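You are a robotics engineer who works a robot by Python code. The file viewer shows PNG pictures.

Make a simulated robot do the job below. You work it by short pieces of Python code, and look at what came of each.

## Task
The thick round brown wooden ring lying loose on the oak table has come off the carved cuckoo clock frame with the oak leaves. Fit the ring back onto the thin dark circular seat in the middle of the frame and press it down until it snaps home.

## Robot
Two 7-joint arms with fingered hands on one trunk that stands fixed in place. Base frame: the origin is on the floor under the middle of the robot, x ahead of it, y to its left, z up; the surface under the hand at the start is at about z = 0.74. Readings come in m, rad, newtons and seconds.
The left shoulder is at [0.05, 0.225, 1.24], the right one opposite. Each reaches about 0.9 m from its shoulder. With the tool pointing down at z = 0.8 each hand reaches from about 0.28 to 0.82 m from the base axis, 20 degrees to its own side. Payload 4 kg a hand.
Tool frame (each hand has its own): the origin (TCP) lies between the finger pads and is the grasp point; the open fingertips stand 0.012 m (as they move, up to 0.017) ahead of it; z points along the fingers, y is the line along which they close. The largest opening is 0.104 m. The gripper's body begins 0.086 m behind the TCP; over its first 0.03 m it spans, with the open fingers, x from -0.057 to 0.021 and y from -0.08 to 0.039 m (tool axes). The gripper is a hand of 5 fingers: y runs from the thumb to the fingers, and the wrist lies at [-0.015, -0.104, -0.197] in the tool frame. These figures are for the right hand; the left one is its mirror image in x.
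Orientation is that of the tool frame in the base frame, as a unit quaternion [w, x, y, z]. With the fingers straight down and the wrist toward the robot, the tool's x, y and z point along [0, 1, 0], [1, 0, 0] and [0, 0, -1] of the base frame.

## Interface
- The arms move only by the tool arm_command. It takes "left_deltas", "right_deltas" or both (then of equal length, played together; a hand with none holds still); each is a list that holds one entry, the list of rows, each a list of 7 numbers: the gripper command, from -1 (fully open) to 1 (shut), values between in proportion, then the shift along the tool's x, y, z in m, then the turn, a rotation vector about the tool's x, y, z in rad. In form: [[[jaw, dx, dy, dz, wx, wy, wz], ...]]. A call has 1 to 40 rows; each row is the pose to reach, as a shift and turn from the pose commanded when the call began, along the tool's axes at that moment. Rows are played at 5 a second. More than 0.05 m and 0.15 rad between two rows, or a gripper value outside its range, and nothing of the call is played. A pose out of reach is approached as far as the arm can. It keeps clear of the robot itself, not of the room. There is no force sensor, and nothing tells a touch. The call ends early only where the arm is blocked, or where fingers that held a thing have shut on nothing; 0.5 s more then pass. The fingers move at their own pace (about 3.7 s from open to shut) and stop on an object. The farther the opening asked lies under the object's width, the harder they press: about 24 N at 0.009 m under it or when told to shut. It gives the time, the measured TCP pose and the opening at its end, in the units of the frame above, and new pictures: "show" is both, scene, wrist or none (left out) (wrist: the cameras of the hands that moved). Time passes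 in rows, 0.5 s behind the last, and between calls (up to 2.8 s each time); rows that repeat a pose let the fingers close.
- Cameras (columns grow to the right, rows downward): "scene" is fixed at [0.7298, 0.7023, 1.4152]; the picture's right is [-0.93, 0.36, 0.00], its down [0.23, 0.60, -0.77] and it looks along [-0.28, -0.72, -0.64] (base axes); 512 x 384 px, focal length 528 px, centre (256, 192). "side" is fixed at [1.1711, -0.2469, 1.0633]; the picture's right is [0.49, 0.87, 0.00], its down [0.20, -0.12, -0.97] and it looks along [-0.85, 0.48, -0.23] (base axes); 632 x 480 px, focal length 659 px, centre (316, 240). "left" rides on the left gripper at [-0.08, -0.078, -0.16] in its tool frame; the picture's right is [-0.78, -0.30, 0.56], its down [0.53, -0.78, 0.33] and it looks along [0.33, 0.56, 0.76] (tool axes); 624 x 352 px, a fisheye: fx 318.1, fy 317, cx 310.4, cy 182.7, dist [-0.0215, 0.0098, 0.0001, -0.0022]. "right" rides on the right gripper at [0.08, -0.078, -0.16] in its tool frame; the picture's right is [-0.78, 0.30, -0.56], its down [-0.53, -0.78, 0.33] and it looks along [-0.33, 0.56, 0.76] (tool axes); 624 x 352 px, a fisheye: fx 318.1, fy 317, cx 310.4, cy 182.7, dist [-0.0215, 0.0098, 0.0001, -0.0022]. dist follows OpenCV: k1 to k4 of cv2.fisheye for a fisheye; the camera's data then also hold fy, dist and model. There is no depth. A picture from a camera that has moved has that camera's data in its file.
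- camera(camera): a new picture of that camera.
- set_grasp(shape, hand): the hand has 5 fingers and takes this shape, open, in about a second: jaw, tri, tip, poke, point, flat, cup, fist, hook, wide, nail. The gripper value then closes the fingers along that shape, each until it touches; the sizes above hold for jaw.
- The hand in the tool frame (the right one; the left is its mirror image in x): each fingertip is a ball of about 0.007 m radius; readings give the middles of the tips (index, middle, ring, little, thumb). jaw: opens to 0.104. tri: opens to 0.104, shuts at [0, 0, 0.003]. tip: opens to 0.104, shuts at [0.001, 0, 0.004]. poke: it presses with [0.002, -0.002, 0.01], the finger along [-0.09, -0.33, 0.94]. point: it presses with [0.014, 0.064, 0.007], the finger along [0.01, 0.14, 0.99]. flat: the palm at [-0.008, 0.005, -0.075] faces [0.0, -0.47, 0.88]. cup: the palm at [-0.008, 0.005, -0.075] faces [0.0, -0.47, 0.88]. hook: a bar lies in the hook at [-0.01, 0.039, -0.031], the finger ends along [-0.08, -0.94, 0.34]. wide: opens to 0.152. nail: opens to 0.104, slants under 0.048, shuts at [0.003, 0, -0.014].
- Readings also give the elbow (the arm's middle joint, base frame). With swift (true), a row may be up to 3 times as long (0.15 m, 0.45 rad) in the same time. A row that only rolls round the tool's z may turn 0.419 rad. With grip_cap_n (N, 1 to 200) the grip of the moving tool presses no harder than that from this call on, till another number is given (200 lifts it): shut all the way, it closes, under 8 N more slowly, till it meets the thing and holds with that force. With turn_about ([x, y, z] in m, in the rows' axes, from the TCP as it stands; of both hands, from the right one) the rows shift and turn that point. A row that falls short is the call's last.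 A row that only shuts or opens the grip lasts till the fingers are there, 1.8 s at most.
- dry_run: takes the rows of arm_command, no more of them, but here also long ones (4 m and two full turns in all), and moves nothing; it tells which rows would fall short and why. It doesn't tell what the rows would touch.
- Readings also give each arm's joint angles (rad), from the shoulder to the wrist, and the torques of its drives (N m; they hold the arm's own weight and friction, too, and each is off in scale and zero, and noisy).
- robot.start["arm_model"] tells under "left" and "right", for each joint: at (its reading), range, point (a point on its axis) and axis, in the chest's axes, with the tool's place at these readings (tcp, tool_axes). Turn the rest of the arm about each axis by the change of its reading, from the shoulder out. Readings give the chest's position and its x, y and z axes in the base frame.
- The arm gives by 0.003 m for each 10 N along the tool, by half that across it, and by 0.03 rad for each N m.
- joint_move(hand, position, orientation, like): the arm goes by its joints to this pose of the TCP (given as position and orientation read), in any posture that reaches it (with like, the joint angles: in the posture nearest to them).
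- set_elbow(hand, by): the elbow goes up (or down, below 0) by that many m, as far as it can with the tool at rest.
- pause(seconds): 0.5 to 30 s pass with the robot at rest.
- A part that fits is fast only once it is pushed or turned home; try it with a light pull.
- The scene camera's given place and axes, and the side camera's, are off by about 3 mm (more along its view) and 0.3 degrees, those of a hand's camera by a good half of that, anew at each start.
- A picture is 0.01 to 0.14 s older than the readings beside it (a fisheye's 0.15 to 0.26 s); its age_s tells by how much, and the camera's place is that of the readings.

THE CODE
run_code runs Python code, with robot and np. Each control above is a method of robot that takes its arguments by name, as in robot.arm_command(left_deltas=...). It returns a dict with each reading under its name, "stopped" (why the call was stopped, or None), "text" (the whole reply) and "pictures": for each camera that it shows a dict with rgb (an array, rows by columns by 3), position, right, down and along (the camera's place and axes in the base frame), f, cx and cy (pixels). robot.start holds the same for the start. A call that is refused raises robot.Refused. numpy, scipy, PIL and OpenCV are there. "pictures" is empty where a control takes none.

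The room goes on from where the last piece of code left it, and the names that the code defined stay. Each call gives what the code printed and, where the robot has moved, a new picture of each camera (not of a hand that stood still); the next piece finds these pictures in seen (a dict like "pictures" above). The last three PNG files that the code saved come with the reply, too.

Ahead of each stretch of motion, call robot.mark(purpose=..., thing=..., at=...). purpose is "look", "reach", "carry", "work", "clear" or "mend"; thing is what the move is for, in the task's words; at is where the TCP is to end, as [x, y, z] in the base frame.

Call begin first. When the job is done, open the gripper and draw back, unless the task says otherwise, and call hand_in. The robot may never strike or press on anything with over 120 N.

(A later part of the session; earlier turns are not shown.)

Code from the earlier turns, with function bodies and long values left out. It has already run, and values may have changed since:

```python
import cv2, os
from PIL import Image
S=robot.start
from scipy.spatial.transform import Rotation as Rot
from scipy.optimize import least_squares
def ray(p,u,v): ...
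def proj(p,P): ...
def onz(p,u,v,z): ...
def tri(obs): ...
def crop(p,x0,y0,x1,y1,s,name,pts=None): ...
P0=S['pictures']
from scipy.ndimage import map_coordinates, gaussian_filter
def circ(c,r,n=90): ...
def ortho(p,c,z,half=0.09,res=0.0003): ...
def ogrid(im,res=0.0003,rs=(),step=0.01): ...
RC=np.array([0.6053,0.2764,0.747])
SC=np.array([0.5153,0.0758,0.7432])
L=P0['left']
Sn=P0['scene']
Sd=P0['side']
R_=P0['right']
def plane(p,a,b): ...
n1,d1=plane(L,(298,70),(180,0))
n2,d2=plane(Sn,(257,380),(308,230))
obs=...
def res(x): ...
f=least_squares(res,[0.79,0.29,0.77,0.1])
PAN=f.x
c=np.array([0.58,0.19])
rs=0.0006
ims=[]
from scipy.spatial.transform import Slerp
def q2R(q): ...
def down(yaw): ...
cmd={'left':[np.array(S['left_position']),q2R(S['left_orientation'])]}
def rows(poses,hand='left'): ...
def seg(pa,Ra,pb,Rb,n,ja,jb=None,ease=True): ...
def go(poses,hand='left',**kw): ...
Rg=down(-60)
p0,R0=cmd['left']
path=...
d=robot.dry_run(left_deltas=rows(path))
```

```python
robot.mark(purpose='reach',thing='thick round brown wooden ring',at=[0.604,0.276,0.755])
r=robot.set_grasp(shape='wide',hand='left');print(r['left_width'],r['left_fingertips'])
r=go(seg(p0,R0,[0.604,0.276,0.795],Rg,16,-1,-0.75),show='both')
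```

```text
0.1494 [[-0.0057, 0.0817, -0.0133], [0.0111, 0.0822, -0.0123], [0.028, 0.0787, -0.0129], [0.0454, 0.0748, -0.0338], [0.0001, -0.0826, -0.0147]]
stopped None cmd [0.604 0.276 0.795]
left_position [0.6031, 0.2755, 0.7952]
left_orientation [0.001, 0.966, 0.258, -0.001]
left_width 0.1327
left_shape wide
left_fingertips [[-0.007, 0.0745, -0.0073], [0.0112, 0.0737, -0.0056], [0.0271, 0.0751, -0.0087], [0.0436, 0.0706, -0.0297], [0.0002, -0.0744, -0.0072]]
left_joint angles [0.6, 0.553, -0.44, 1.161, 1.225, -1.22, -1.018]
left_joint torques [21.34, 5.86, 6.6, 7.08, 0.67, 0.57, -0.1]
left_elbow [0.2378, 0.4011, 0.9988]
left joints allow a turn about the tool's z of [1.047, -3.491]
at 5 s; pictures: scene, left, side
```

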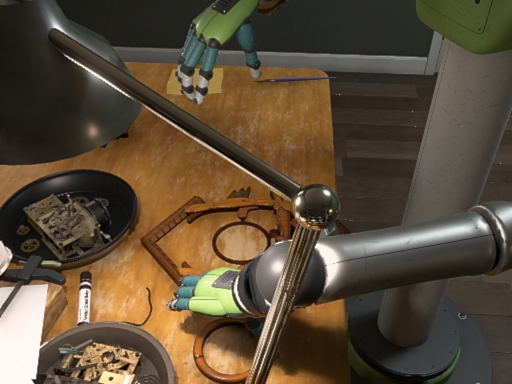

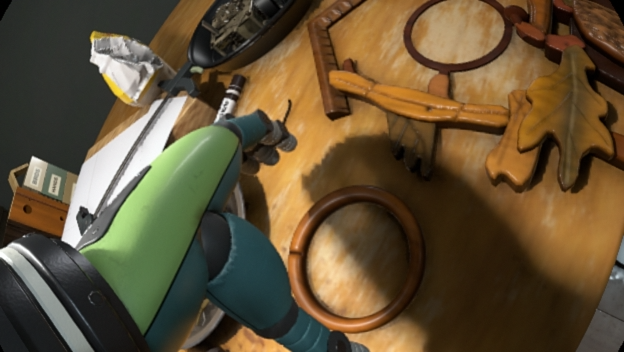

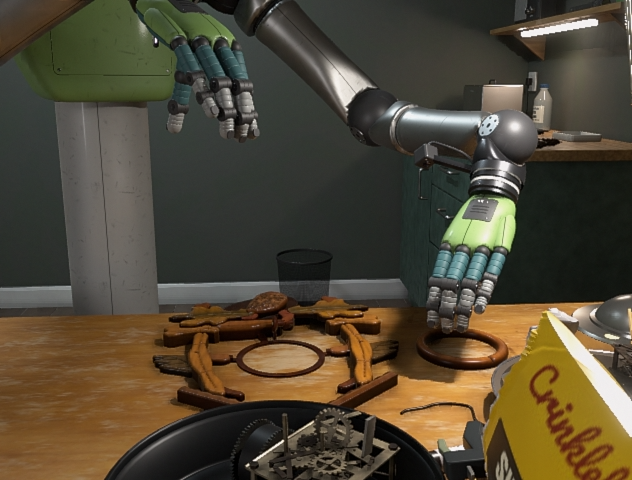

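```python
P1=dict(seen)
def fix(p):
    q=dict(p);q['cx']=p['cx']-.5;q['cy']=p['cy']-.5;return q
def feat(p):
    im=gaussian_filter(p['rgb'].astype(float),(0.5,0.5,0))
    return im
def edge(p,uv,nrm,w,im):
    # nrm points from the object to the table; return half-way crossing of the green channel
    t=np.arange(-w,w+.01,0.1);q=uv[None]+t[:,None]*nrm[None]
    h,wd=im.shape[:2]
    if q.min()<1 or q[:,0].max()>wd-2 or q[:,1].max()>h-2: return None
    g=map_coordinates(im[...,1],[q[:,1],q[:,0]],order=3,prefilter=False)
    dg=np.gradient(g);i=np.argmax(dg)
    if i<3 or i>len(t)-4 or dg[i]*10<2.5: return None
    return q[i]
def torus_edges(p,C,R,r,w=3,n=72,N=np.array([0,0,1.])):
    im=feat(p);out=[]
    e1=np.cross([0,1,0],N);e1/=np.linalg.norm(e1);e2=np.cross(N,e1)
    for a in np.linspace(0,2*np.pi,n,endpoint=False):
        rad=np.cos(a)*e1+np.sin(a)*e2;tg=np.cross(N,rad);Q=C+R*rad
        m=np.cross(tg,Q-p['position']);m/=np.linalg.norm(m)
        for s in (1,-1):
            uv=proj(p,Q+s*r*m)[0];tt=proj(p,Q+1e-3*tg)[0]-proj(p,Q)[0];nr=np.array([-tt[1],tt[0]]);nr/=np.linalg.norm(nr)
            if nr@(uv-proj(p,Q)[0])<0:nr=-nr
            e=edge(p,uv,nr,w,im)
            if e is not None: out.append(e)
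    return np.array(out)
def torus_res(pos,D,C,R,r,N=np.array([0,0,1.])):
    e1=np.cross([0,1,0],N);e1/=np.linalg.norm(e1);e2=np.cross(N,e1)
    a=np.linspace(0,2*np.pi,1440,endpoint=False)
    Q=C+R*(np.cos(a)[:,None]*e1+np.sin(a)[:,None]*e2)-pos
    d2=(Q**2).sum(1)[None]-(D@Q.T)**2
    return np.sqrt(np.maximum(d2.min(1),1e-12))-r
def seat_edges(p,C,ri,ro,w=2.5,n=72):
    im=feat(p);out=[]
    for a in np.linspace(0,2*np.pi,n,endpoint=False):
        rad=np.array([np.cos(a),np.sin(a),0]);tg=np.array([-rad[1],rad[0],0]);Q=C+(ri+ro)/2*rad;es=[]
        for rr in (ri,ro):
            uv=proj(p,C+rr*rad)[0];tt=proj(p,Q+1e-3*tg)[0]-proj(p,Q)[0];nr=np.array([-tt[1],tt[0]]);nr/=np.linalg.norm(nr)
            if nr@(uv-proj(p,Q)[0])<0:nr=-nr
            es.append(edge(p,uv,nr,w,im))
        if es[0] is not None and es[1] is not None: out.append((es[0]+es[1])/2)
    return np.array(out)
def rays(p,E): return np.array([ray(p,*e) for e in E])
views={'L0':('left',fix(P0['left'])),'L1':('left',fix(P1['left'])),'R0':('right',fix(P0['right'])),'Sn':('scene',fix(P0['scene'])),'Sd':('side',fix(P0['side']))}
ER={};ES={}
for k,(cam,p) in views.items():
    C=np.array([0.605,0.276,0.749])
    for it,w in enumerate((5,3,2)):
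        E=torus_edges(p,C,0.049,0.0062,w=w);D=rays(p,E)
        f=least_squares(lambda x:torus_res(p['position'],D,np.r_[x[:2],0.749],x[2],x[3]),[C[0],C[1],0.049,0.0062],loss='cauchy',f_scale=0.0004,x_scale=1e-3,diff_step=1e-4)
        C[:2]=f.x[:2]
    ER[k]=E;print(k,'ring',np.round(f.x,4),len(E),np.round(np.median(abs(f.fun)),5))
    if k!='L0':
        C=np.array([0.515,0.0758,0.745])
        for w in (4,3,2):
            E=seat_edges(p,C,0.0455,0.0525,w=w);D=rays(p,E)
            X=p['position']+D*((0.745-p['position'][2])/D[:,2])[:,None]
            f=least_squares(lambda x:np.hypot(*(X[:,:2]-x[:2]).T)-x[2],[C[0],C[1],0.049],loss='cauchy',f_scale=0.0004,x_scale=1e-3);C[:2]=f.x[:2]
        ES[k]=E;print(k,'seat',np.round(f.x,4),len(E),np.round(np.median(abs(f.fun)),5))
cams=['left','right','scene','side']
DR={k:rays(views[k][1],E) for k,E in ER.items()};DS={k:rays(views[k][1],E) for k,E in ES.items()}
def adj(p,e):
    B=np.c_[p['right'],p['down'],p['along']]
    return p['position']+B@e[:3],Rot.from_rotvec(B@e[3:])
def rob(r,s=0.0005): 
    z=r/s;return np.sign(z)*np.sqrt(np.log1p(z*z))*0.5
def bres(x):
    out=[]
    for k,(cam,p) in views.items():
        e=x[9+6*cams.index(cam):][:6];pos,dR=adj(p,e)
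        if k in DR: out.append(rob(torus_res(pos,dR.apply(DR[k]),x[:3],x[3],x[4])))
        if k in DS:
            D=dR.apply(DS[k]);X=pos+D*((x[7]-pos[2])/D[:,2])[:,None];out.append(rob(np.hypot(*(X[:,:2]-x[5:7]).T)-x[8]))
    for i,c in enumerate(cams):
        s=np.array([.002,.002,.003,.0035,.0035,.0035])*(0.55 if i<2 else 1);out.append(x[9+6*i:][:6]/s)
    return np.concatenate(out)
def jac(fun,x,h=2e-5):
    return np.array([(fun(x+h*e)-fun(x-h*e))/(2*h) for e in np.eye(len(x))]).T
x0=np.r_[0.605,0.276,0.749,0.049,0.0062,0.515,0.0758,0.745,0.049,np.zeros(24)]
fb=least_squares(bres,x0,jac=lambda x:jac(bres,x),x_scale=1e-3,max_nfev=40)
print(np.round(fb.x[:9],4));print(np.round(fb.x[9:].reshape(4,6),4));print(np.round(np.sqrt(np.diag(np.linalg.inv(fb.jac.T@fb.jac)))[:9],4))
im=crop(P1['left'],230,90,460,352,4,None)
for u,v in ER['L1']: cv2.circle(im,(int((u+.5-230)*4),int((v+.5-90)*4)),2,(0,255,255),-1)
Image.fromarray(im).save('a.png')
```

```text
L0 ring [0.6038 0.275  0.0494 0.0082] 132 0.00031
L1 ring [0.6039 0.2797 0.0494 0.007 ] 78 0.00015
L1 seat [0.5134 0.0762 0.0495] 44 8e-05
R0 ring [0.6026 0.2771 0.0492 0.0096] 144 0.00032
R0 seat [0.5159 0.0749 0.0489] 68 9e-05
Sn ring [0.6037 0.2793 0.0495 0.0086] 119 0.00021
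Sn seat [0.516  0.0765 0.0489] 72 0.00011
Sd ring [0.606  0.2763 0.0487 0.0093] 134 0.00015
Sd seat [0.5173 0.0753 0.0489] 69 0.0001
[0.6048 0.278  0.7478 0.0496 0.0088 0.5163 0.0754 0.744  0.049 ]
[[-0.0011 -0.0006  0.0019 -0.0014 -0.0021  0.0011]
 [-0.0003 -0.0004  0.0004  0.0005 -0.0004 -0.0009]
 [-0.0015 -0.0002 -0.0002 -0.0004  0.0012  0.0028]
 [-0.0001  0.0004 -0.0006 -0.0001 -0.0003 -0.0003]]
[0.0005 0.0004 0.0013 0.0001 0.0001 0.0004 0.0006 0.0013 0.0001]
at 5 s; pictures: a.png
```

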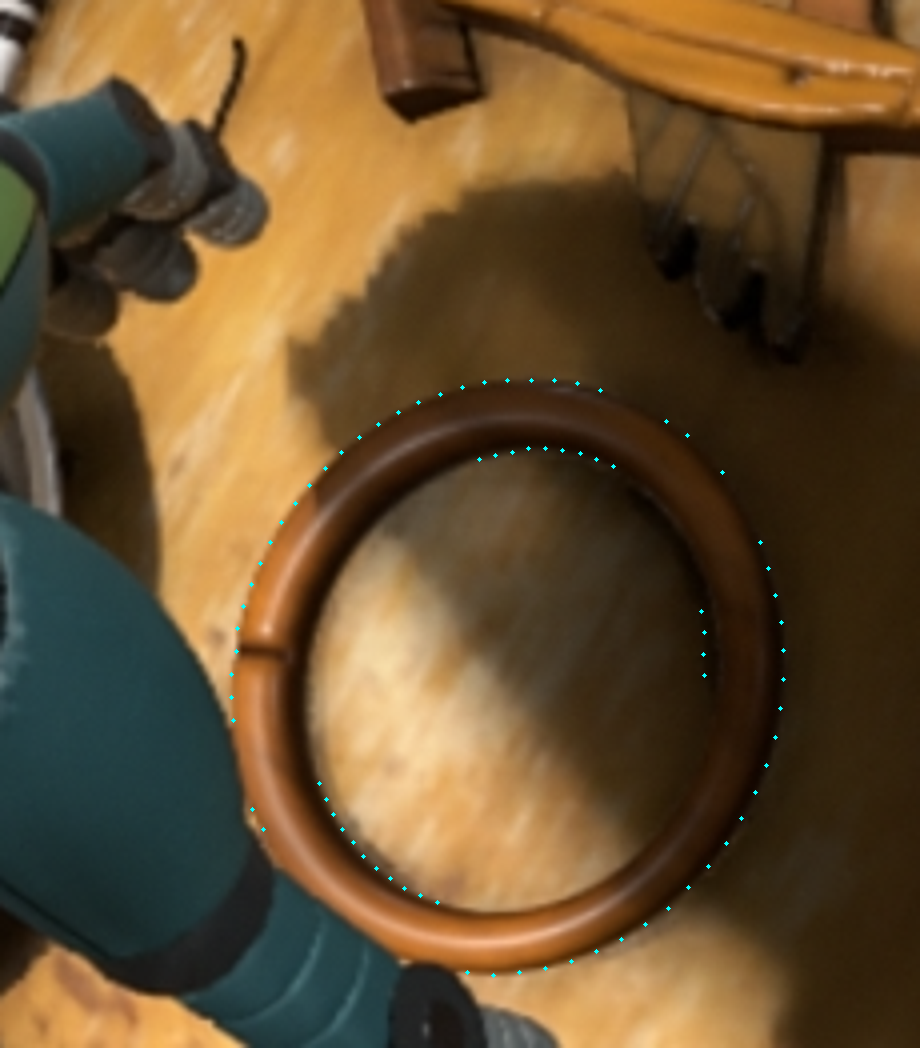

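```python
def rays(p,E):
    D=np.array([ray(p,*e) for e in E]);return D/np.linalg.norm(D,axis=1)[:,None]
def fit_ring(p,C,z=None,ws=(5,3,2)):
    C=np.array(C,float)
    for w in ws:
        E=torus_edges(p,C,0.049,0.0062,w=w);D=rays(p,E)
        fn=lambda x:torus_res(p['position'],D,np.r_[x[:2],C[2]],x[2],x[3])
        f=least_squares(fn,[C[0],C[1],0.049,0.0062],jac=lambda x:jac(fn,x),loss='cauchy',f_scale=0.0004,x_scale=1e-3)
        C[:2]=f.x[:2]
    return f,E
for k,(cam,p) in views.items():
    f,E=fit_ring(p,[0.605,0.277,0.748]);ER[k]=E;print(k,'ring',np.round(f.x,4),len(E),np.round(np.median(abs(f.fun)),5))
DR={k:rays(views[k][1],E) for k,E in ER.items()};DS={k:rays(views[k][1],E) for k,E in ES.items()}
fb=least_squares(bres,x0,jac=lambda x:jac(bres,x),x_scale=1e-3,max_nfev=40)
print(np.round(fb.x[:9],4));print(np.round(fb.x[9:].reshape(4,6),4));print(np.round(np.sqrt(np.diag(np.linalg.inv(fb.jac.T@fb.jac)))[:9],4))
def tips(r,h='left'): return np.array(r[h+'_position'])+q2R(r[h+'_orientation']).apply(r[h+'_fingertips'])
T=tips(r);print(T)
def ball(p,Q,rad=0.007,n=24):
    d=Q-p['position'];d/=np.linalg.norm(d);a=np.cross(d,[0,0,1]);a/=np.linalg.norm(a);b=np.cross(d,a)
    t=np.linspace(0,2*np.pi,n,endpoint=False);return Q+rad*(np.cos(t)[:,None]*a+np.sin(t)[:,None]*b)
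p=fix(P1['side']);crop(p,400,270,530,380,8,'a.png',[(ball(p,Q),(255,0,0)) for Q in T])
p=fix(P1['left']);crop(p,220,90,440,352,4,'b.png',[(ball(p,Q),(255,0,0)) for Q in T]);
```

```text
L0 ring [0.6044 0.2749 0.0487 0.006 ] 131 0.0003
L1 ring [0.6043 0.2797 0.0494 0.0069] 80 0.00018
R0 ring [0.6034 0.2777 0.0492 0.0072] 144 0.00038
Sn ring [0.6035 0.2785 0.0495 0.0072] 119 0.00022
Sd ring [0.6042 0.2779 0.0488 0.0069] 138 0.00031
[0.6053 0.2783 0.7487 0.0489 0.0068 0.5167 0.076  0.7446 0.049 ]
[[-0.0005 -0.001   0.0035 -0.0013 -0.0024 -0.0016]
 [-0.0001 -0.0008 -0.0001  0.0004  0.0002  0.0018]
 [-0.0015  0.0002  0.0001  0.      0.001   0.0026]
 [ 0.0001 -0.0013 -0.0019 -0.001   0.0003 -0.0012]]
[0.0004 0.0003 0.0012 0.0001 0.0001 0.0004 0.0006 0.0012 0.0001]
[[0.63418796 0.20744867 0.80262263]
 [0.64956303 0.21721236 0.80087694]
 [0.6640481  0.22393401 0.80393998]
 [0.67613691 0.23611296 0.82489312]
 [0.56618798 0.34010972 0.8022941 ]]
at 5 s; pictures: a.png, b.png
```

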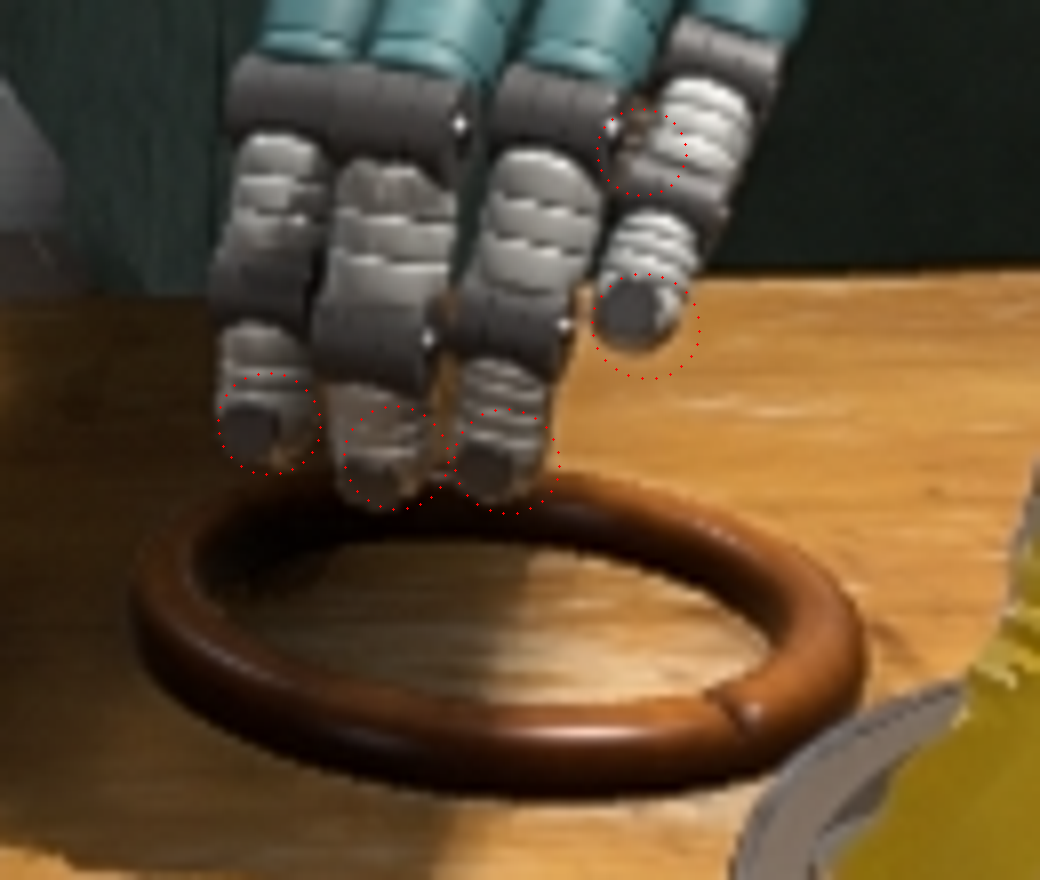

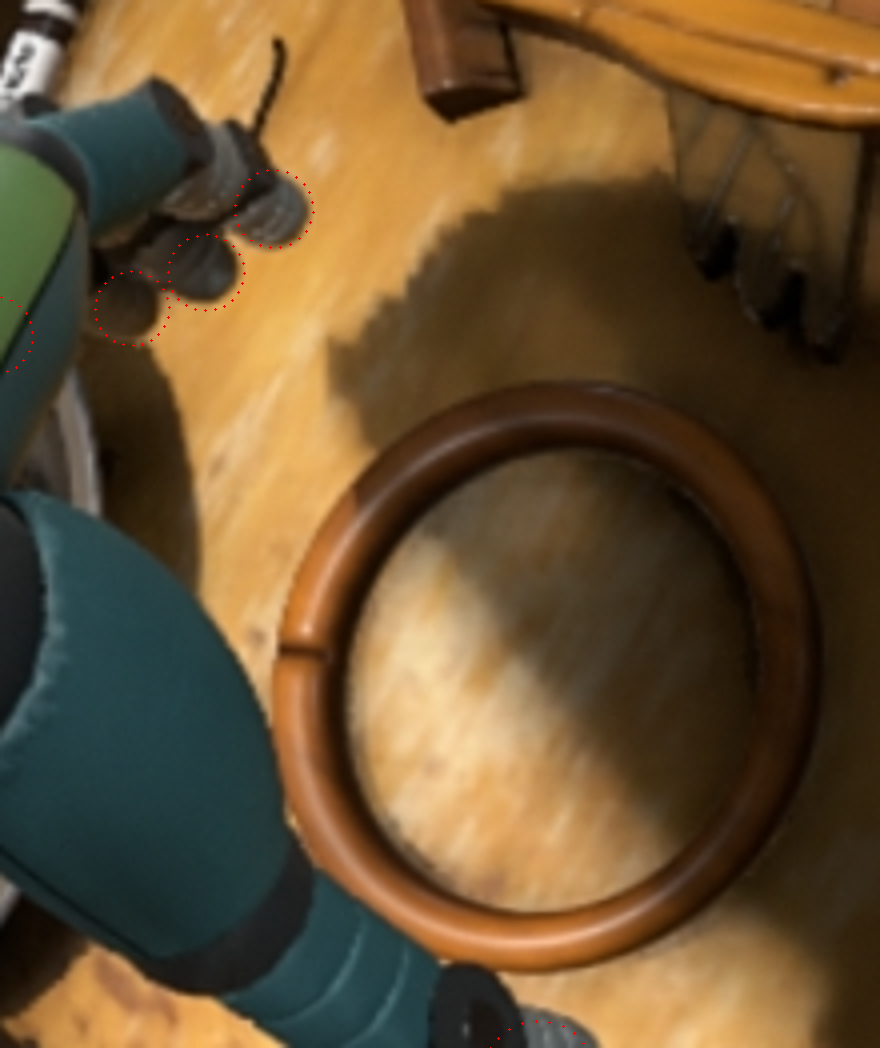

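```python
J=lambda w:1-2*w/0.152
G=np.array([0.604,0.278,0.750])
robot.mark(purpose='reach',thing='thick round brown wooden ring',at=list(G))
path=seg(cmd['left'][0],Rg,G,Rg,7,-0.75,J(0.128))+[(J(0.098),G,Rg)]*2
r=go(path,show='both');print(tips(r))
```

```text
stopped None cmd [0.604 0.278 0.75 ]
left_position [0.6055, 0.2774, 0.7518]
left_orientation [0.0, 0.966, 0.259, -0.002]
left_width 0.1045
left_shape wide
left_fingertips [[-0.0057, 0.0593, 0.0032], [0.0108, 0.0594, 0.0039], [0.0272, 0.0561, 0.0012], [0.0424, 0.0538, -0.0171], [0.0005, -0.0577, 0.0026]]
left_joint angles [0.592, 0.508, -0.443, 1.035, 1.227, -1.154, -1.119]
left_joint torques [18.78, 4.78, 4.99, 5.86, 0.57, 0.54, -0.21]
left_elbow [0.2387, 0.3891, 0.9917]
left joints allow a turn about the tool's z of [0.698, -3.316]
[[0.63021808 0.22319905 0.74856063]
 [0.64455213 0.23136615 0.74779679]
 [0.65711182 0.24243071 0.75043683]
 [0.66919301 0.25204523 0.76868035]
 [0.57705746 0.32760816 0.74925785]]
at 8 s; pictures: scene, left, side
```

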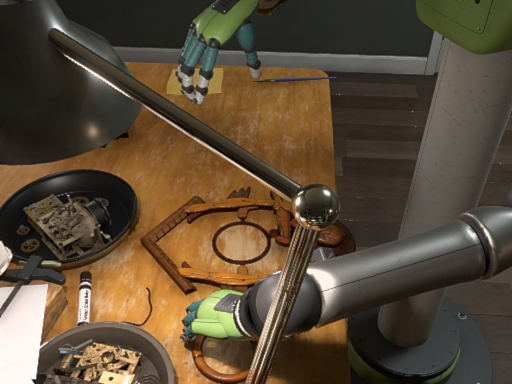

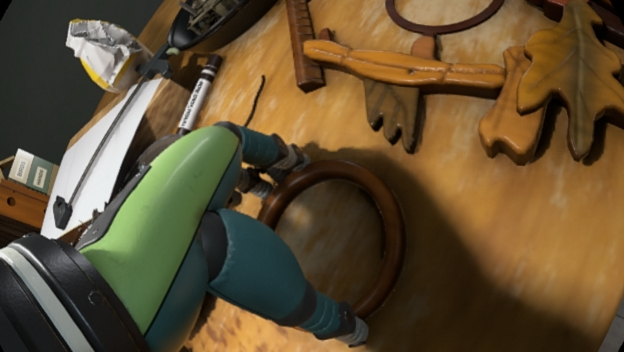

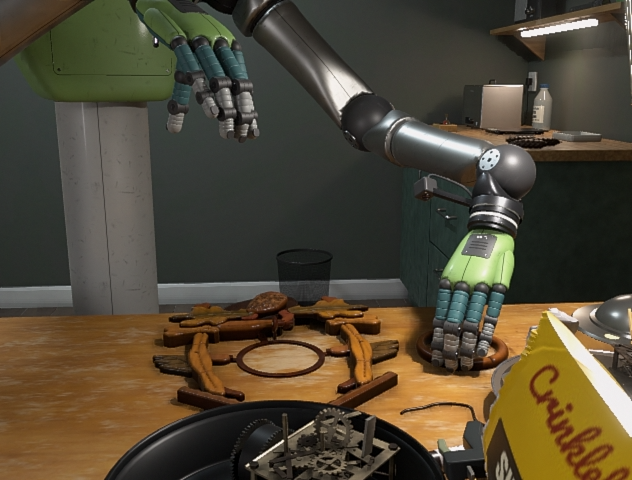

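```python
P2=dict(seen);r2=r
def gam(im,g=0.55): return (255*(im/255.)**g).astype('u1')
T=tips(r)
p=fix(P2['side']);Image.fromarray(gam(crop(p,400,290,530,390,8,None,[(ball(p,Q),(255,0,0)) for Q in T]),0.7)).save('a.png')
p=fix(P2['left']);Image.fromarray(gam(crop(p,220,120,440,352,5,None,[(ball(p,Q),(255,0,0)) for Q in T]+[(circ([0.6043,0.2797,0.748],0.049),(0,255,255))]))).save('b.png')
f,E=fit_ring(p,[0.6043,0.279,0.748]);print(f.x,len(E))
c=robot.camera(camera='left');print(c['text'])
```

```text
[0.60550308 0.27898336 0.04917346 0.00669089] 46
taken
at 8 s; pictures: a.png, b.png
```

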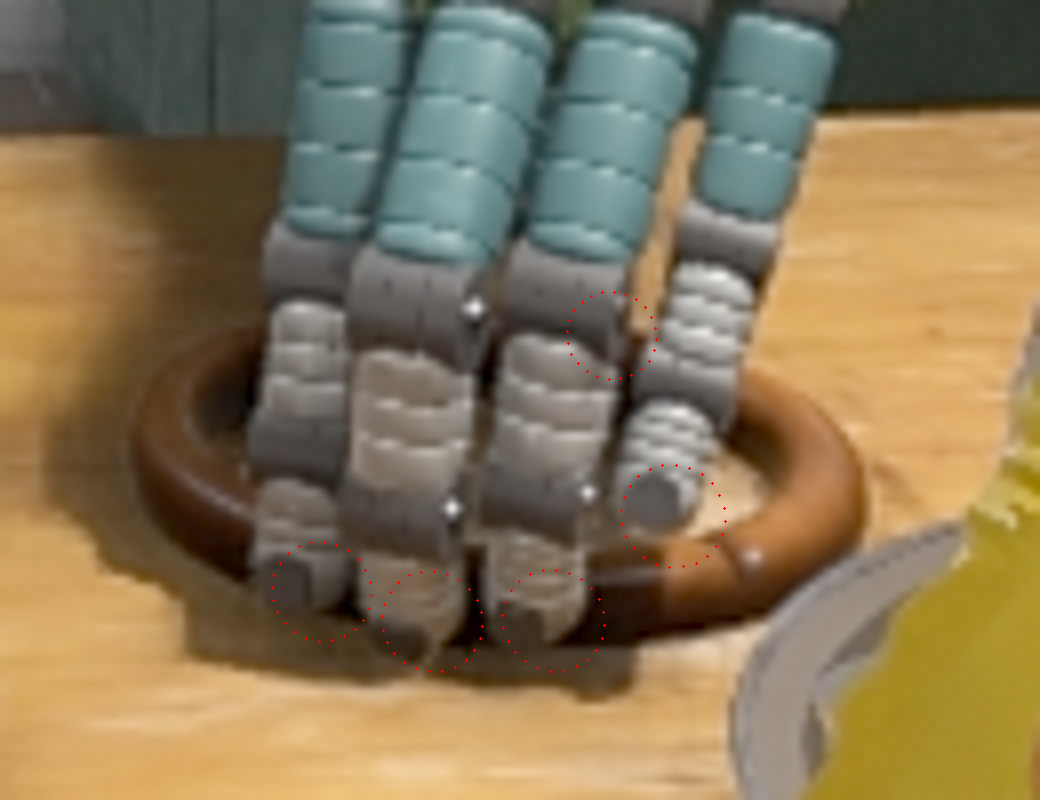

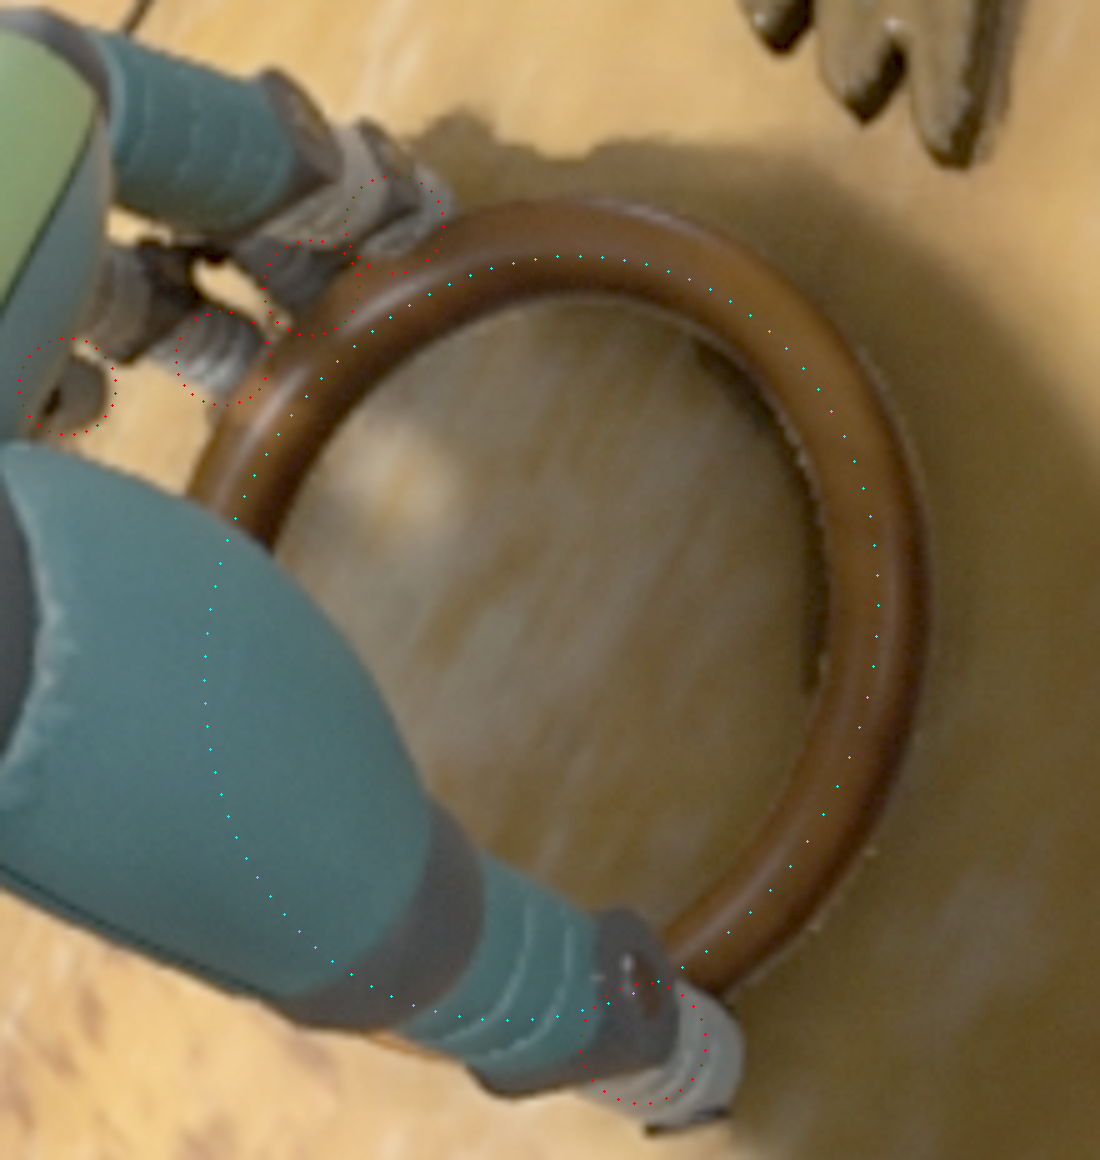

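```python
from scipy.interpolate import PchipInterpolator
H=np.array([0.5160,0.0750,0.775])
robot.mark(purpose='carry',thing='thick round brown wooden ring',at=[0.516,0.075,0.755])
n=20;path=[]
zf=PchipInterpolator([0,2,7,11,15,20],[0.750,0.757,0.795,0.805,0.797,0.775])
for i in range(1,n+1):
    t=np.clip((i-3)/14,0,1);s=t*t*(3-2*t)
    path.append((J(0.094),np.r_[G[:2]+(H[:2]-G[:2])*s,zf(i)],Rg))
r=go(path,show='both');print(tips(r))
PR=robot.camera(camera='right')['pictures']['right'];crop(PR,0,50,320,352,3,'a.png');
```

```text
stopped stopped in row 20 (left hand): the held thing left the tool; the commanded pose is now the measured one cmd [0.516 0.075 0.775]
left_position [0.5157, 0.0739, 0.7739]
left_orientation [0.001, 0.966, 0.259, -0.002]
left_width 0.0953
left_shape wide
left_fingertips [[-0.0059, 0.0471, 0.0059], [0.011, 0.0516, 0.0035], [0.0283, 0.0542, 0.0], [0.0424, 0.0538, -0.017], [0.0002, -0.0477, 0.0055]]
left_joint angles [0.412, 0.384, -0.623, 1.581, 0.848, -1.129, -0.511]
left_joint torques [17.56, 2.27, 5.71, 7.75, 0.48, 0.88, -0.16]
left_elbow [0.1987, 0.3465, 0.946]
left joints allow a turn about the tool's z of [2.269, -1.571]
[[0.53413444 0.03014854 0.7680681 ]
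 [0.55102676 0.03471369 0.77039807]
 [0.56731859 0.04112737 0.77382457]
 [0.57938401 0.04857787 0.79076227]
 [0.49199185 0.11528566 0.76835645]]
at 13 s; pictures: scene, left, side, a.png
```

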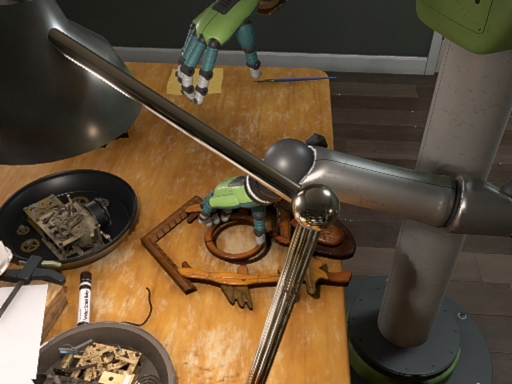

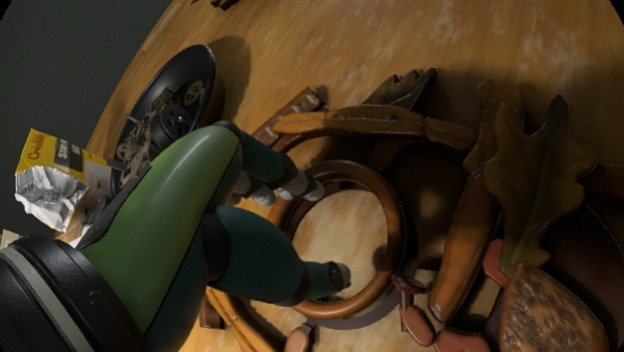

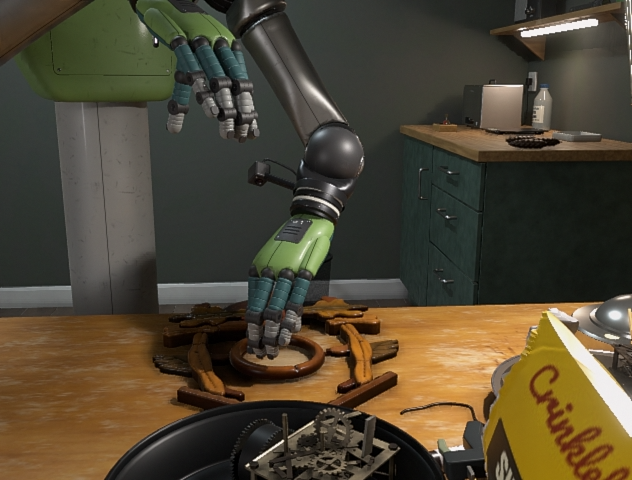

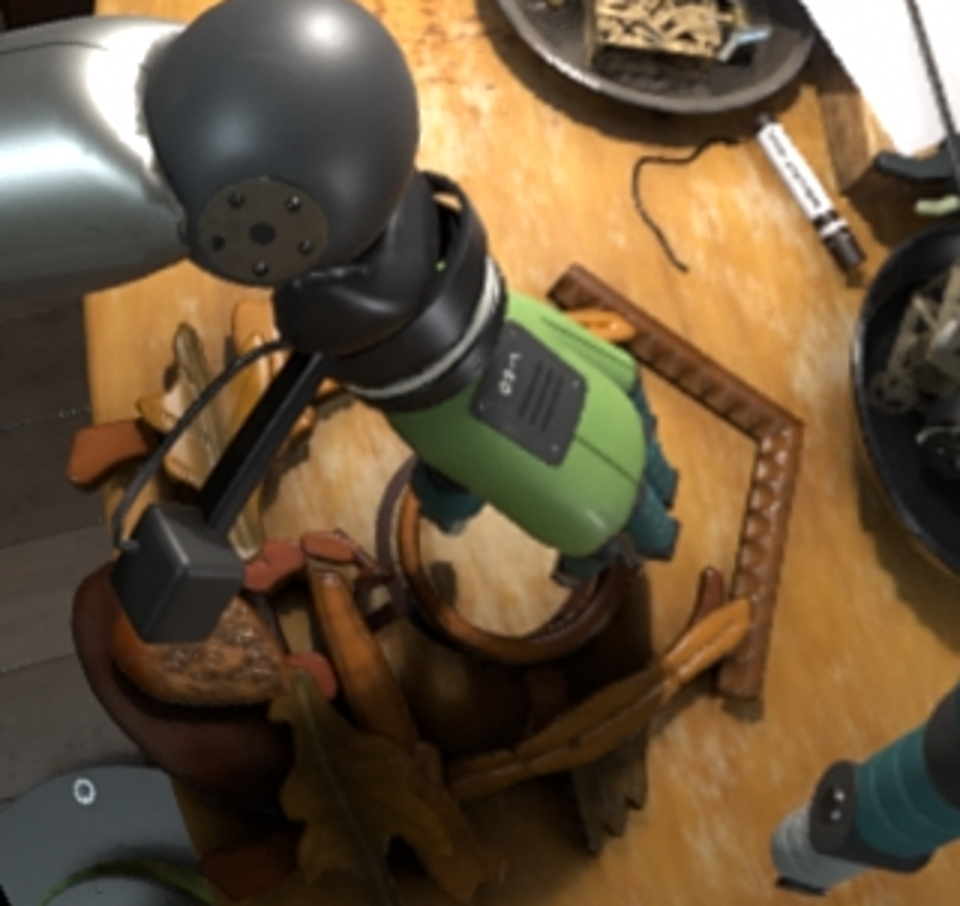

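```python
cmd['left']=[np.array(r['left_position']),q2R(r['left_orientation'])];r3=r
def snap(): return {k:robot.camera(camera=k)['pictures'][k] for k in cams}
P3=snap()
def cor(p,cam):
    p=fix(p);e=fb.x[9+6*cams.index(cam):][:6];pos,dR=adj(p,e)
    p['position']=pos
    for k in ('right','down','along'): p[k]=dR.apply(p[k])
    return p
SC=fb.x[5:8].copy()
def sheet(P,z,name,rs=(0.0425,0.0555),g=0.6):
    ims=[ogrid(gam(ortho(cor(P[k],k),SC,z),g),rs=rs) for k in ['scene','side','left','right']]
    Image.fromarray(np.vstack([np.hstack(ims[:2]),np.hstack(ims[2:])])).save(name)
sheet(P3,0.7515,'a.png')
Image.fromarray(np.vstack([gam(crop(P[ 'side'],200,300,380,400,6,None),0.65) for P in (P0,P3)])).save('b.png')
Image.fromarray(gam(crop(P3['left'],230,130,470,352,5,None))).save('c.png')
```

```text
at 13 s; pictures: a.png, b.png, c.png
```

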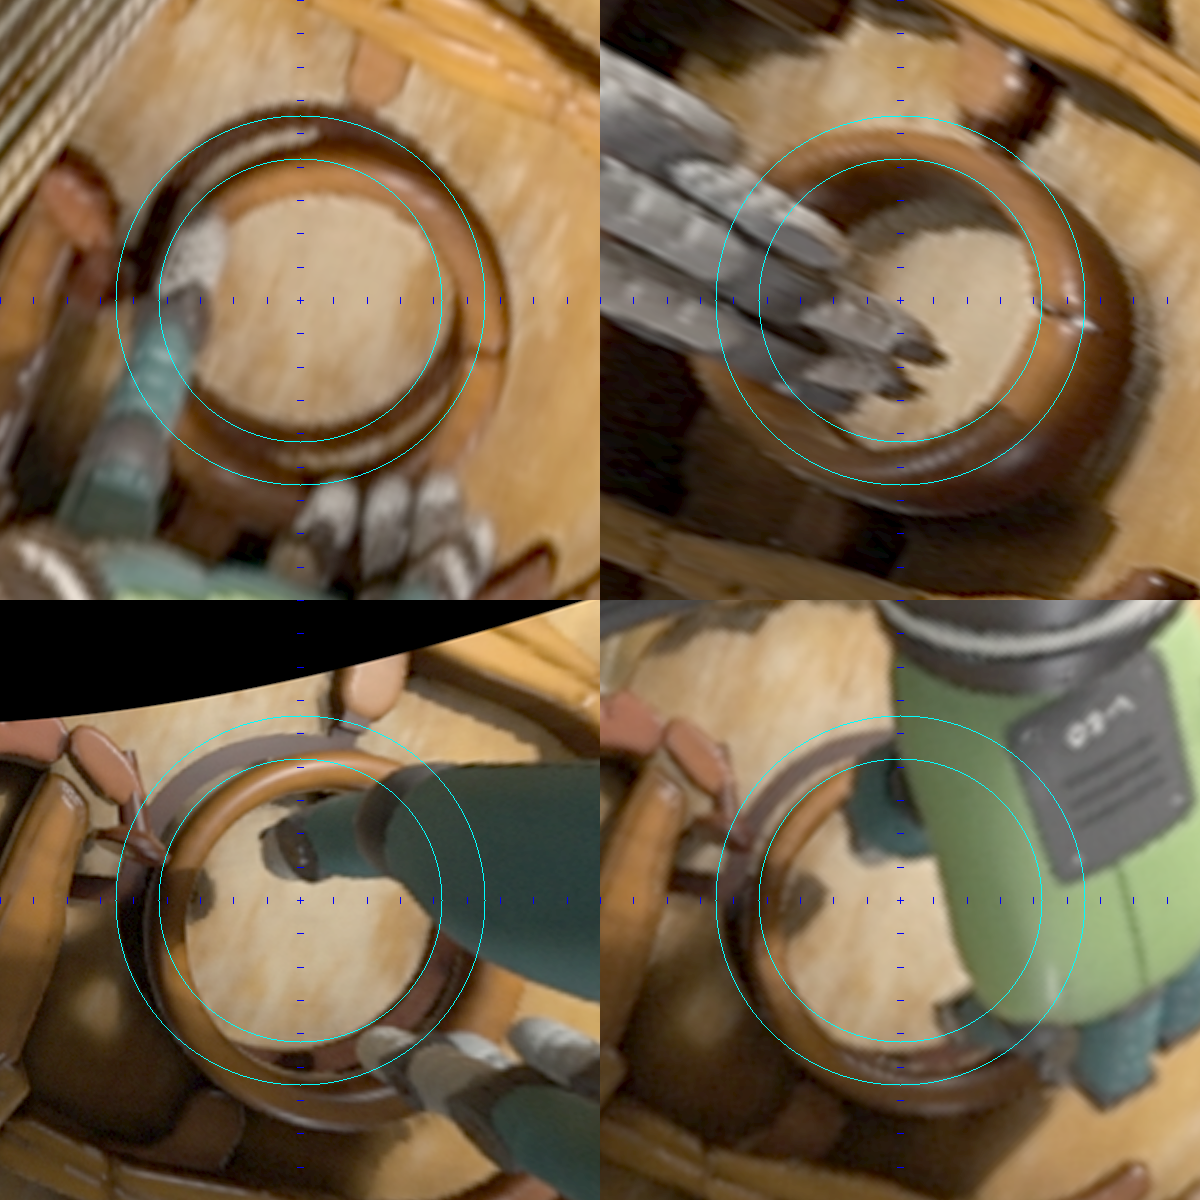

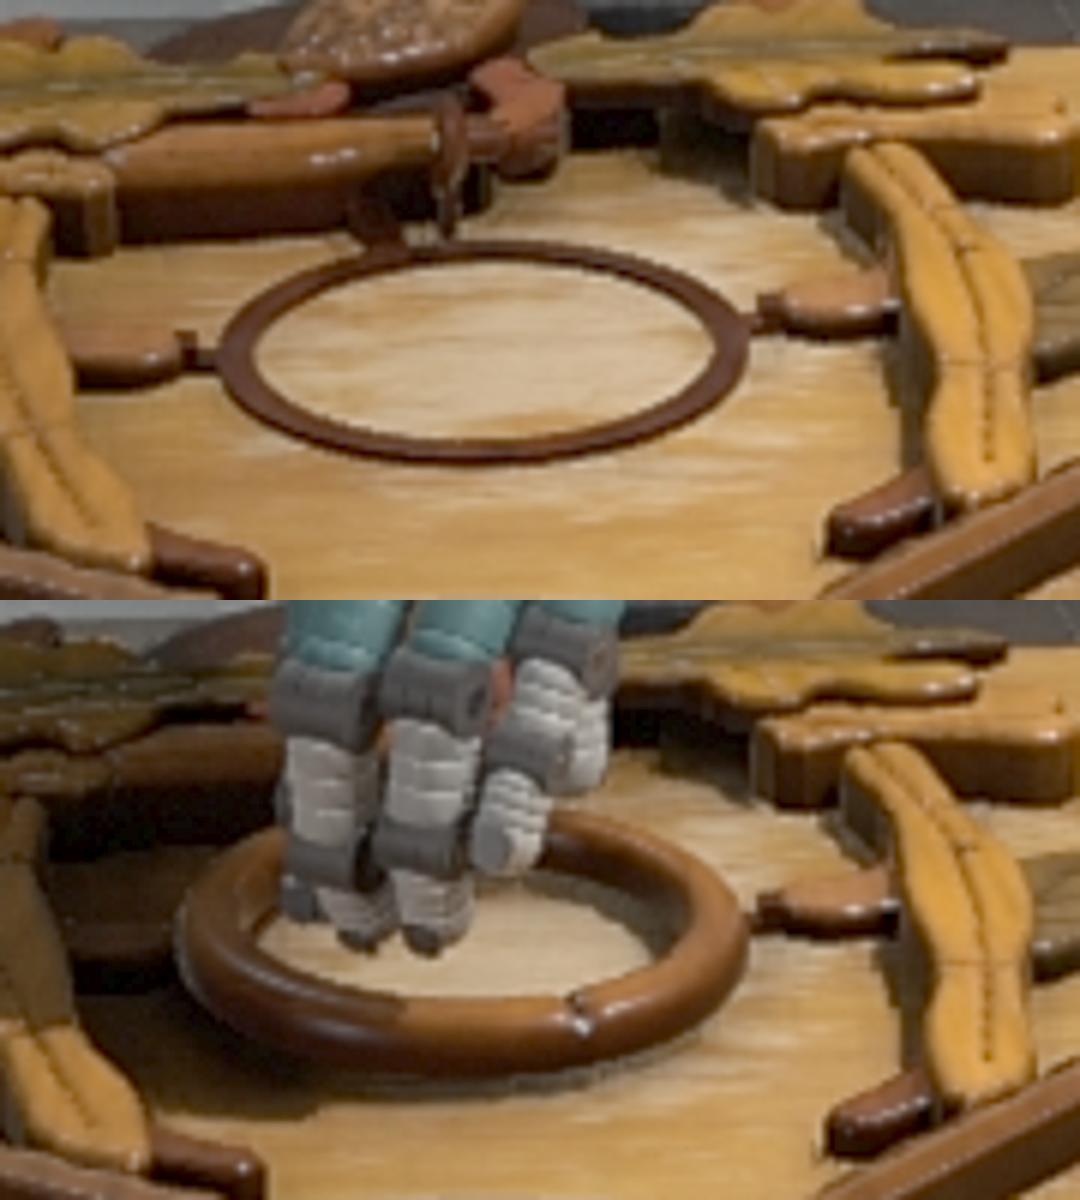

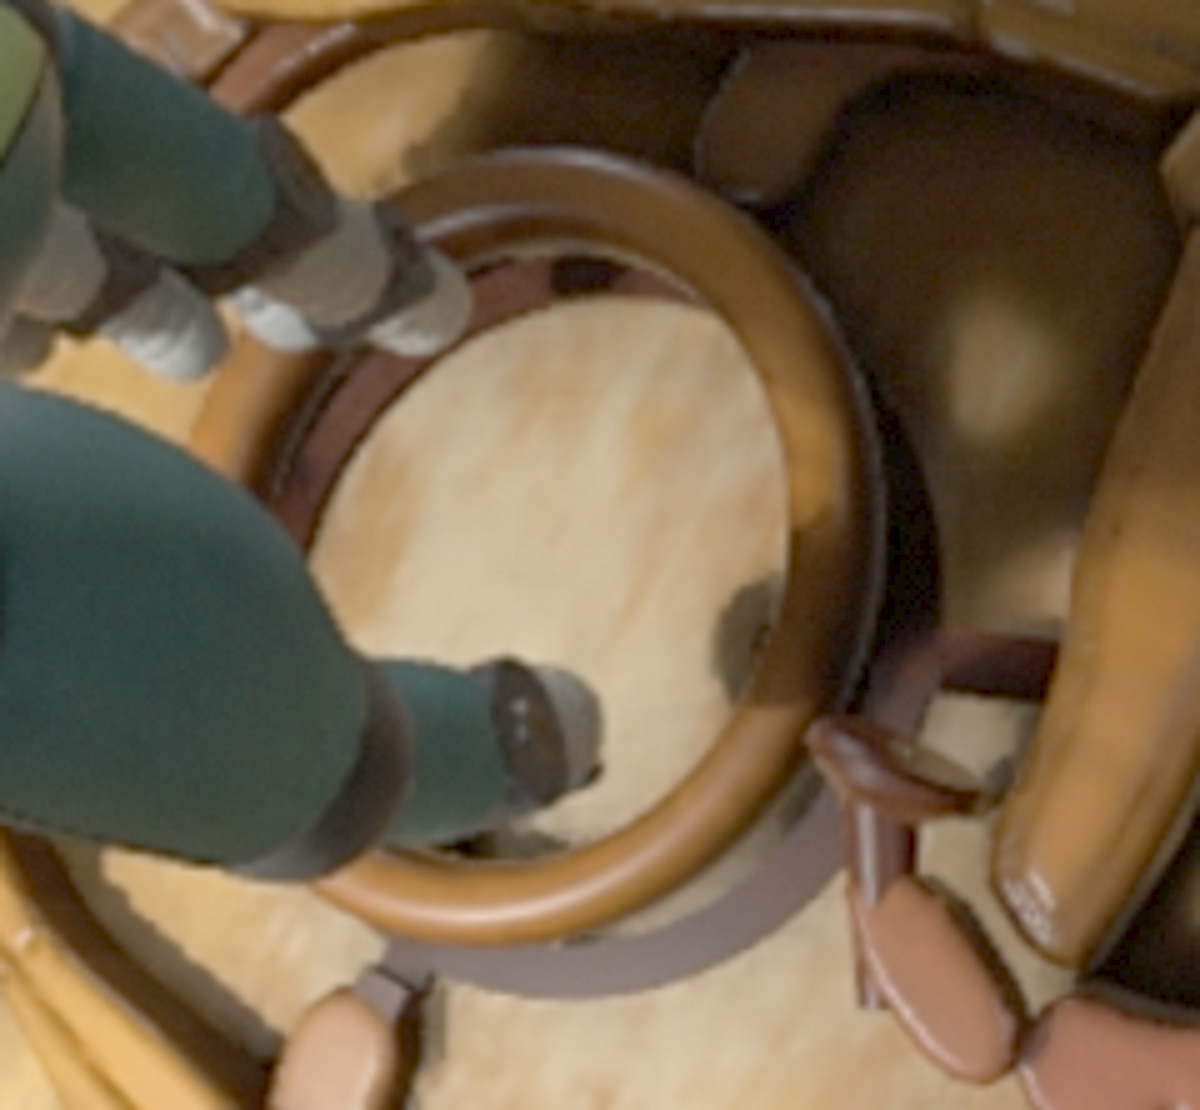

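```python
def zoom(p,x0,y0,w,h,s,pts=None,g=0.55):
    im=gam(crop(p,x0,y0,x0+w,y0+h,s,None,pts),g).copy()
    for u in range((x0//10+1)*10,x0+w,10): cv2.putText(im,str(u),(int((u+.5-x0)*s),12),0,0.4,(255,255,255));cv2.line(im,(int((u+.5-x0)*s),0),(int((u+.5-x0)*s),20),(255,255,255))
    for v in range((y0//10+1)*10,y0+h,10): cv2.putText(im,str(v),(0,int((v+.5-y0)*s)),0,0.4,(255,255,255));cv2.line(im,(0,int((v+.5-y0)*s)),(20,int((v+.5-y0)*s)),(255,255,255))
    return im
a=zoom(P0['scene'],255,215,40,40,15);b=zoom(P0['side'],255,308,40,40,15);c=zoom(P0['right'],105,222,40,40,15);d=zoom(P3['left'],380,255,60,60,10)
Image.fromarray(np.vstack([np.hstack([a,b]),np.hstack([c,d])])).save('a.png')
```

```text
at 13 s; pictures: a.png
```

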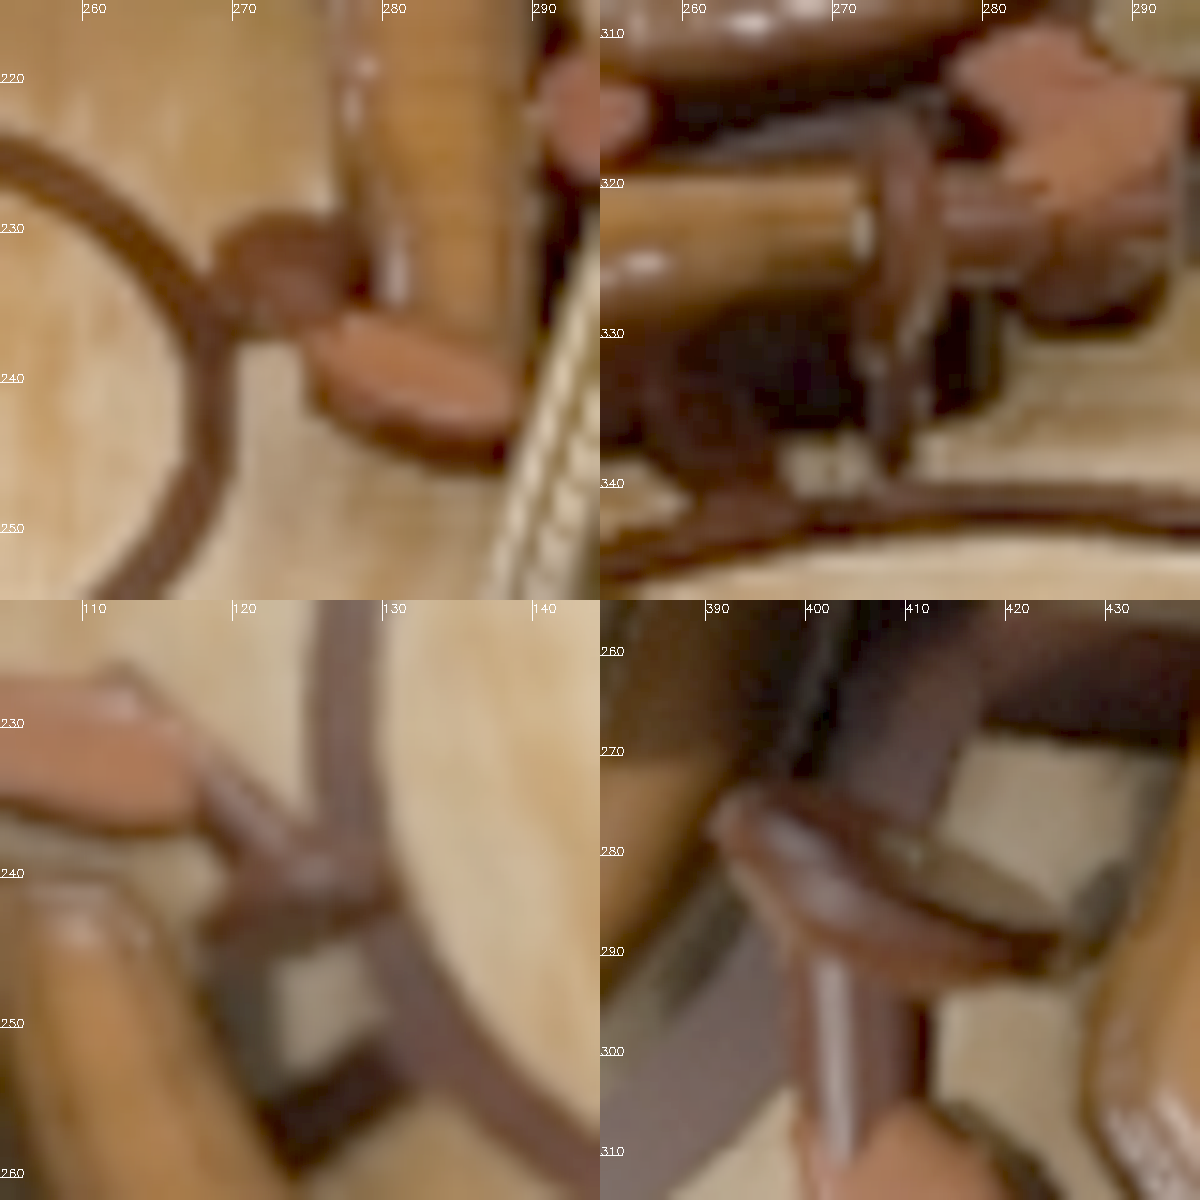

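```python
X,e=tri([(cor(P0['scene'],'scene'),273.7,233),(cor(P0['side'],'side'),274.5,327),(cor(P0['right'],'right'),124,242.5),(cor(P3['left'],'left'),408,284)])
print(X,e,X-SC,np.hypot(*(X-SC)[:2]),np.degrees(np.arctan2(*(X-SC)[1::-1])))
BELL=X
print('radius side',12/659.4*np.linalg.norm(X-P0['side']['position']),'scene',5.2/527.5*np.linalg.norm(X-P0['scene']['position']),'left',17.5/318*np.linalg.norm(X-P3['left']['position']))
t=np.linspace(0,2*np.pi,40);a_=np.radians(-27)
disc=X+0.0105*(np.cos(t)[:,None]*np.array([np.cos(a_),np.sin(a_),0]))+0.0125*np.sin(t)[:,None]*np.array([0,0,1.])
pts=[(disc,(0,255,255))]
a=zoom(cor(P0['scene'],'scene'),255,215,40,40,15,pts);b=zoom(cor(P0['side'],'side'),255,308,40,40,15,pts);c=zoom(cor(P0['right'],'right'),105,222,40,40,15,pts);d=zoom(cor(P3['left'],'left'),380,255,60,60,10,pts)
Image.fromarray(np.vstack([np.hstack([a,b]),np.hstack([c,d])])).save('a.png')
def sil(p,C,R=0.049,r=0.0066,N=np.array([0,0,1.]),n=90):
    e1=np.cross([0,1,0],N);e1/=np.linalg.norm(e1);e2=np.cross(N,e1);o=[]
    for a in np.linspace(0,2*np.pi,n,endpoint=False):
        rad=np.cos(a)*e1+np.sin(a)*e2;Q=C+R*rad;m=np.cross(np.cross(N,rad),Q-p['position']);m/=np.linalg.norm(m);o+=[Q+r*m,Q-r*m]
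    return np.array(o)
def overlay(P,C,name,N=np.array([0,0,1.]),extra=[]):
    ims=[]
    for k,w,s in [('scene',100,6),('side',120,5),('left',200,3),('right',100,6)]:
        p=cor(P[k],k);u,v=proj(p,C)[0];Hh,W=p['rgb'].shape[:2]
        x0=int(np.clip(u-w/2,0,W-w));y0=int(np.clip(v-w/2,0,Hh-w))
        ims.append(zoom(p,x0,y0,w,w,s,[(sil(p,C,N=N),(0,255,255)),(circ(SC,0.0455,60),(255,255,0)),(circ(SC,0.0525,60),(255,255,0))]+extra))
    Image.fromarray(np.vstack([np.hstack(ims[:2]),np.hstack(ims[2:])])).save(name)
overlay(P3,SC+[0.0075,-0.010,0.0066],'b.png')
```

```text
[0.46243256 0.09409237 0.76226282] [array([-0.2,  0.4]), array([-0.9, -0.7]), array([ 0.8, -0. ]), array([1. , 2.3])] [-0.05423921  0.01805888  0.01763632] 0.05716655283754323 161.58488562300576
radius side 0.015324584807820719 scene 0.009182752760191999 left 0.00998075800614678
at 13 s; pictures: a.png, b.png
```

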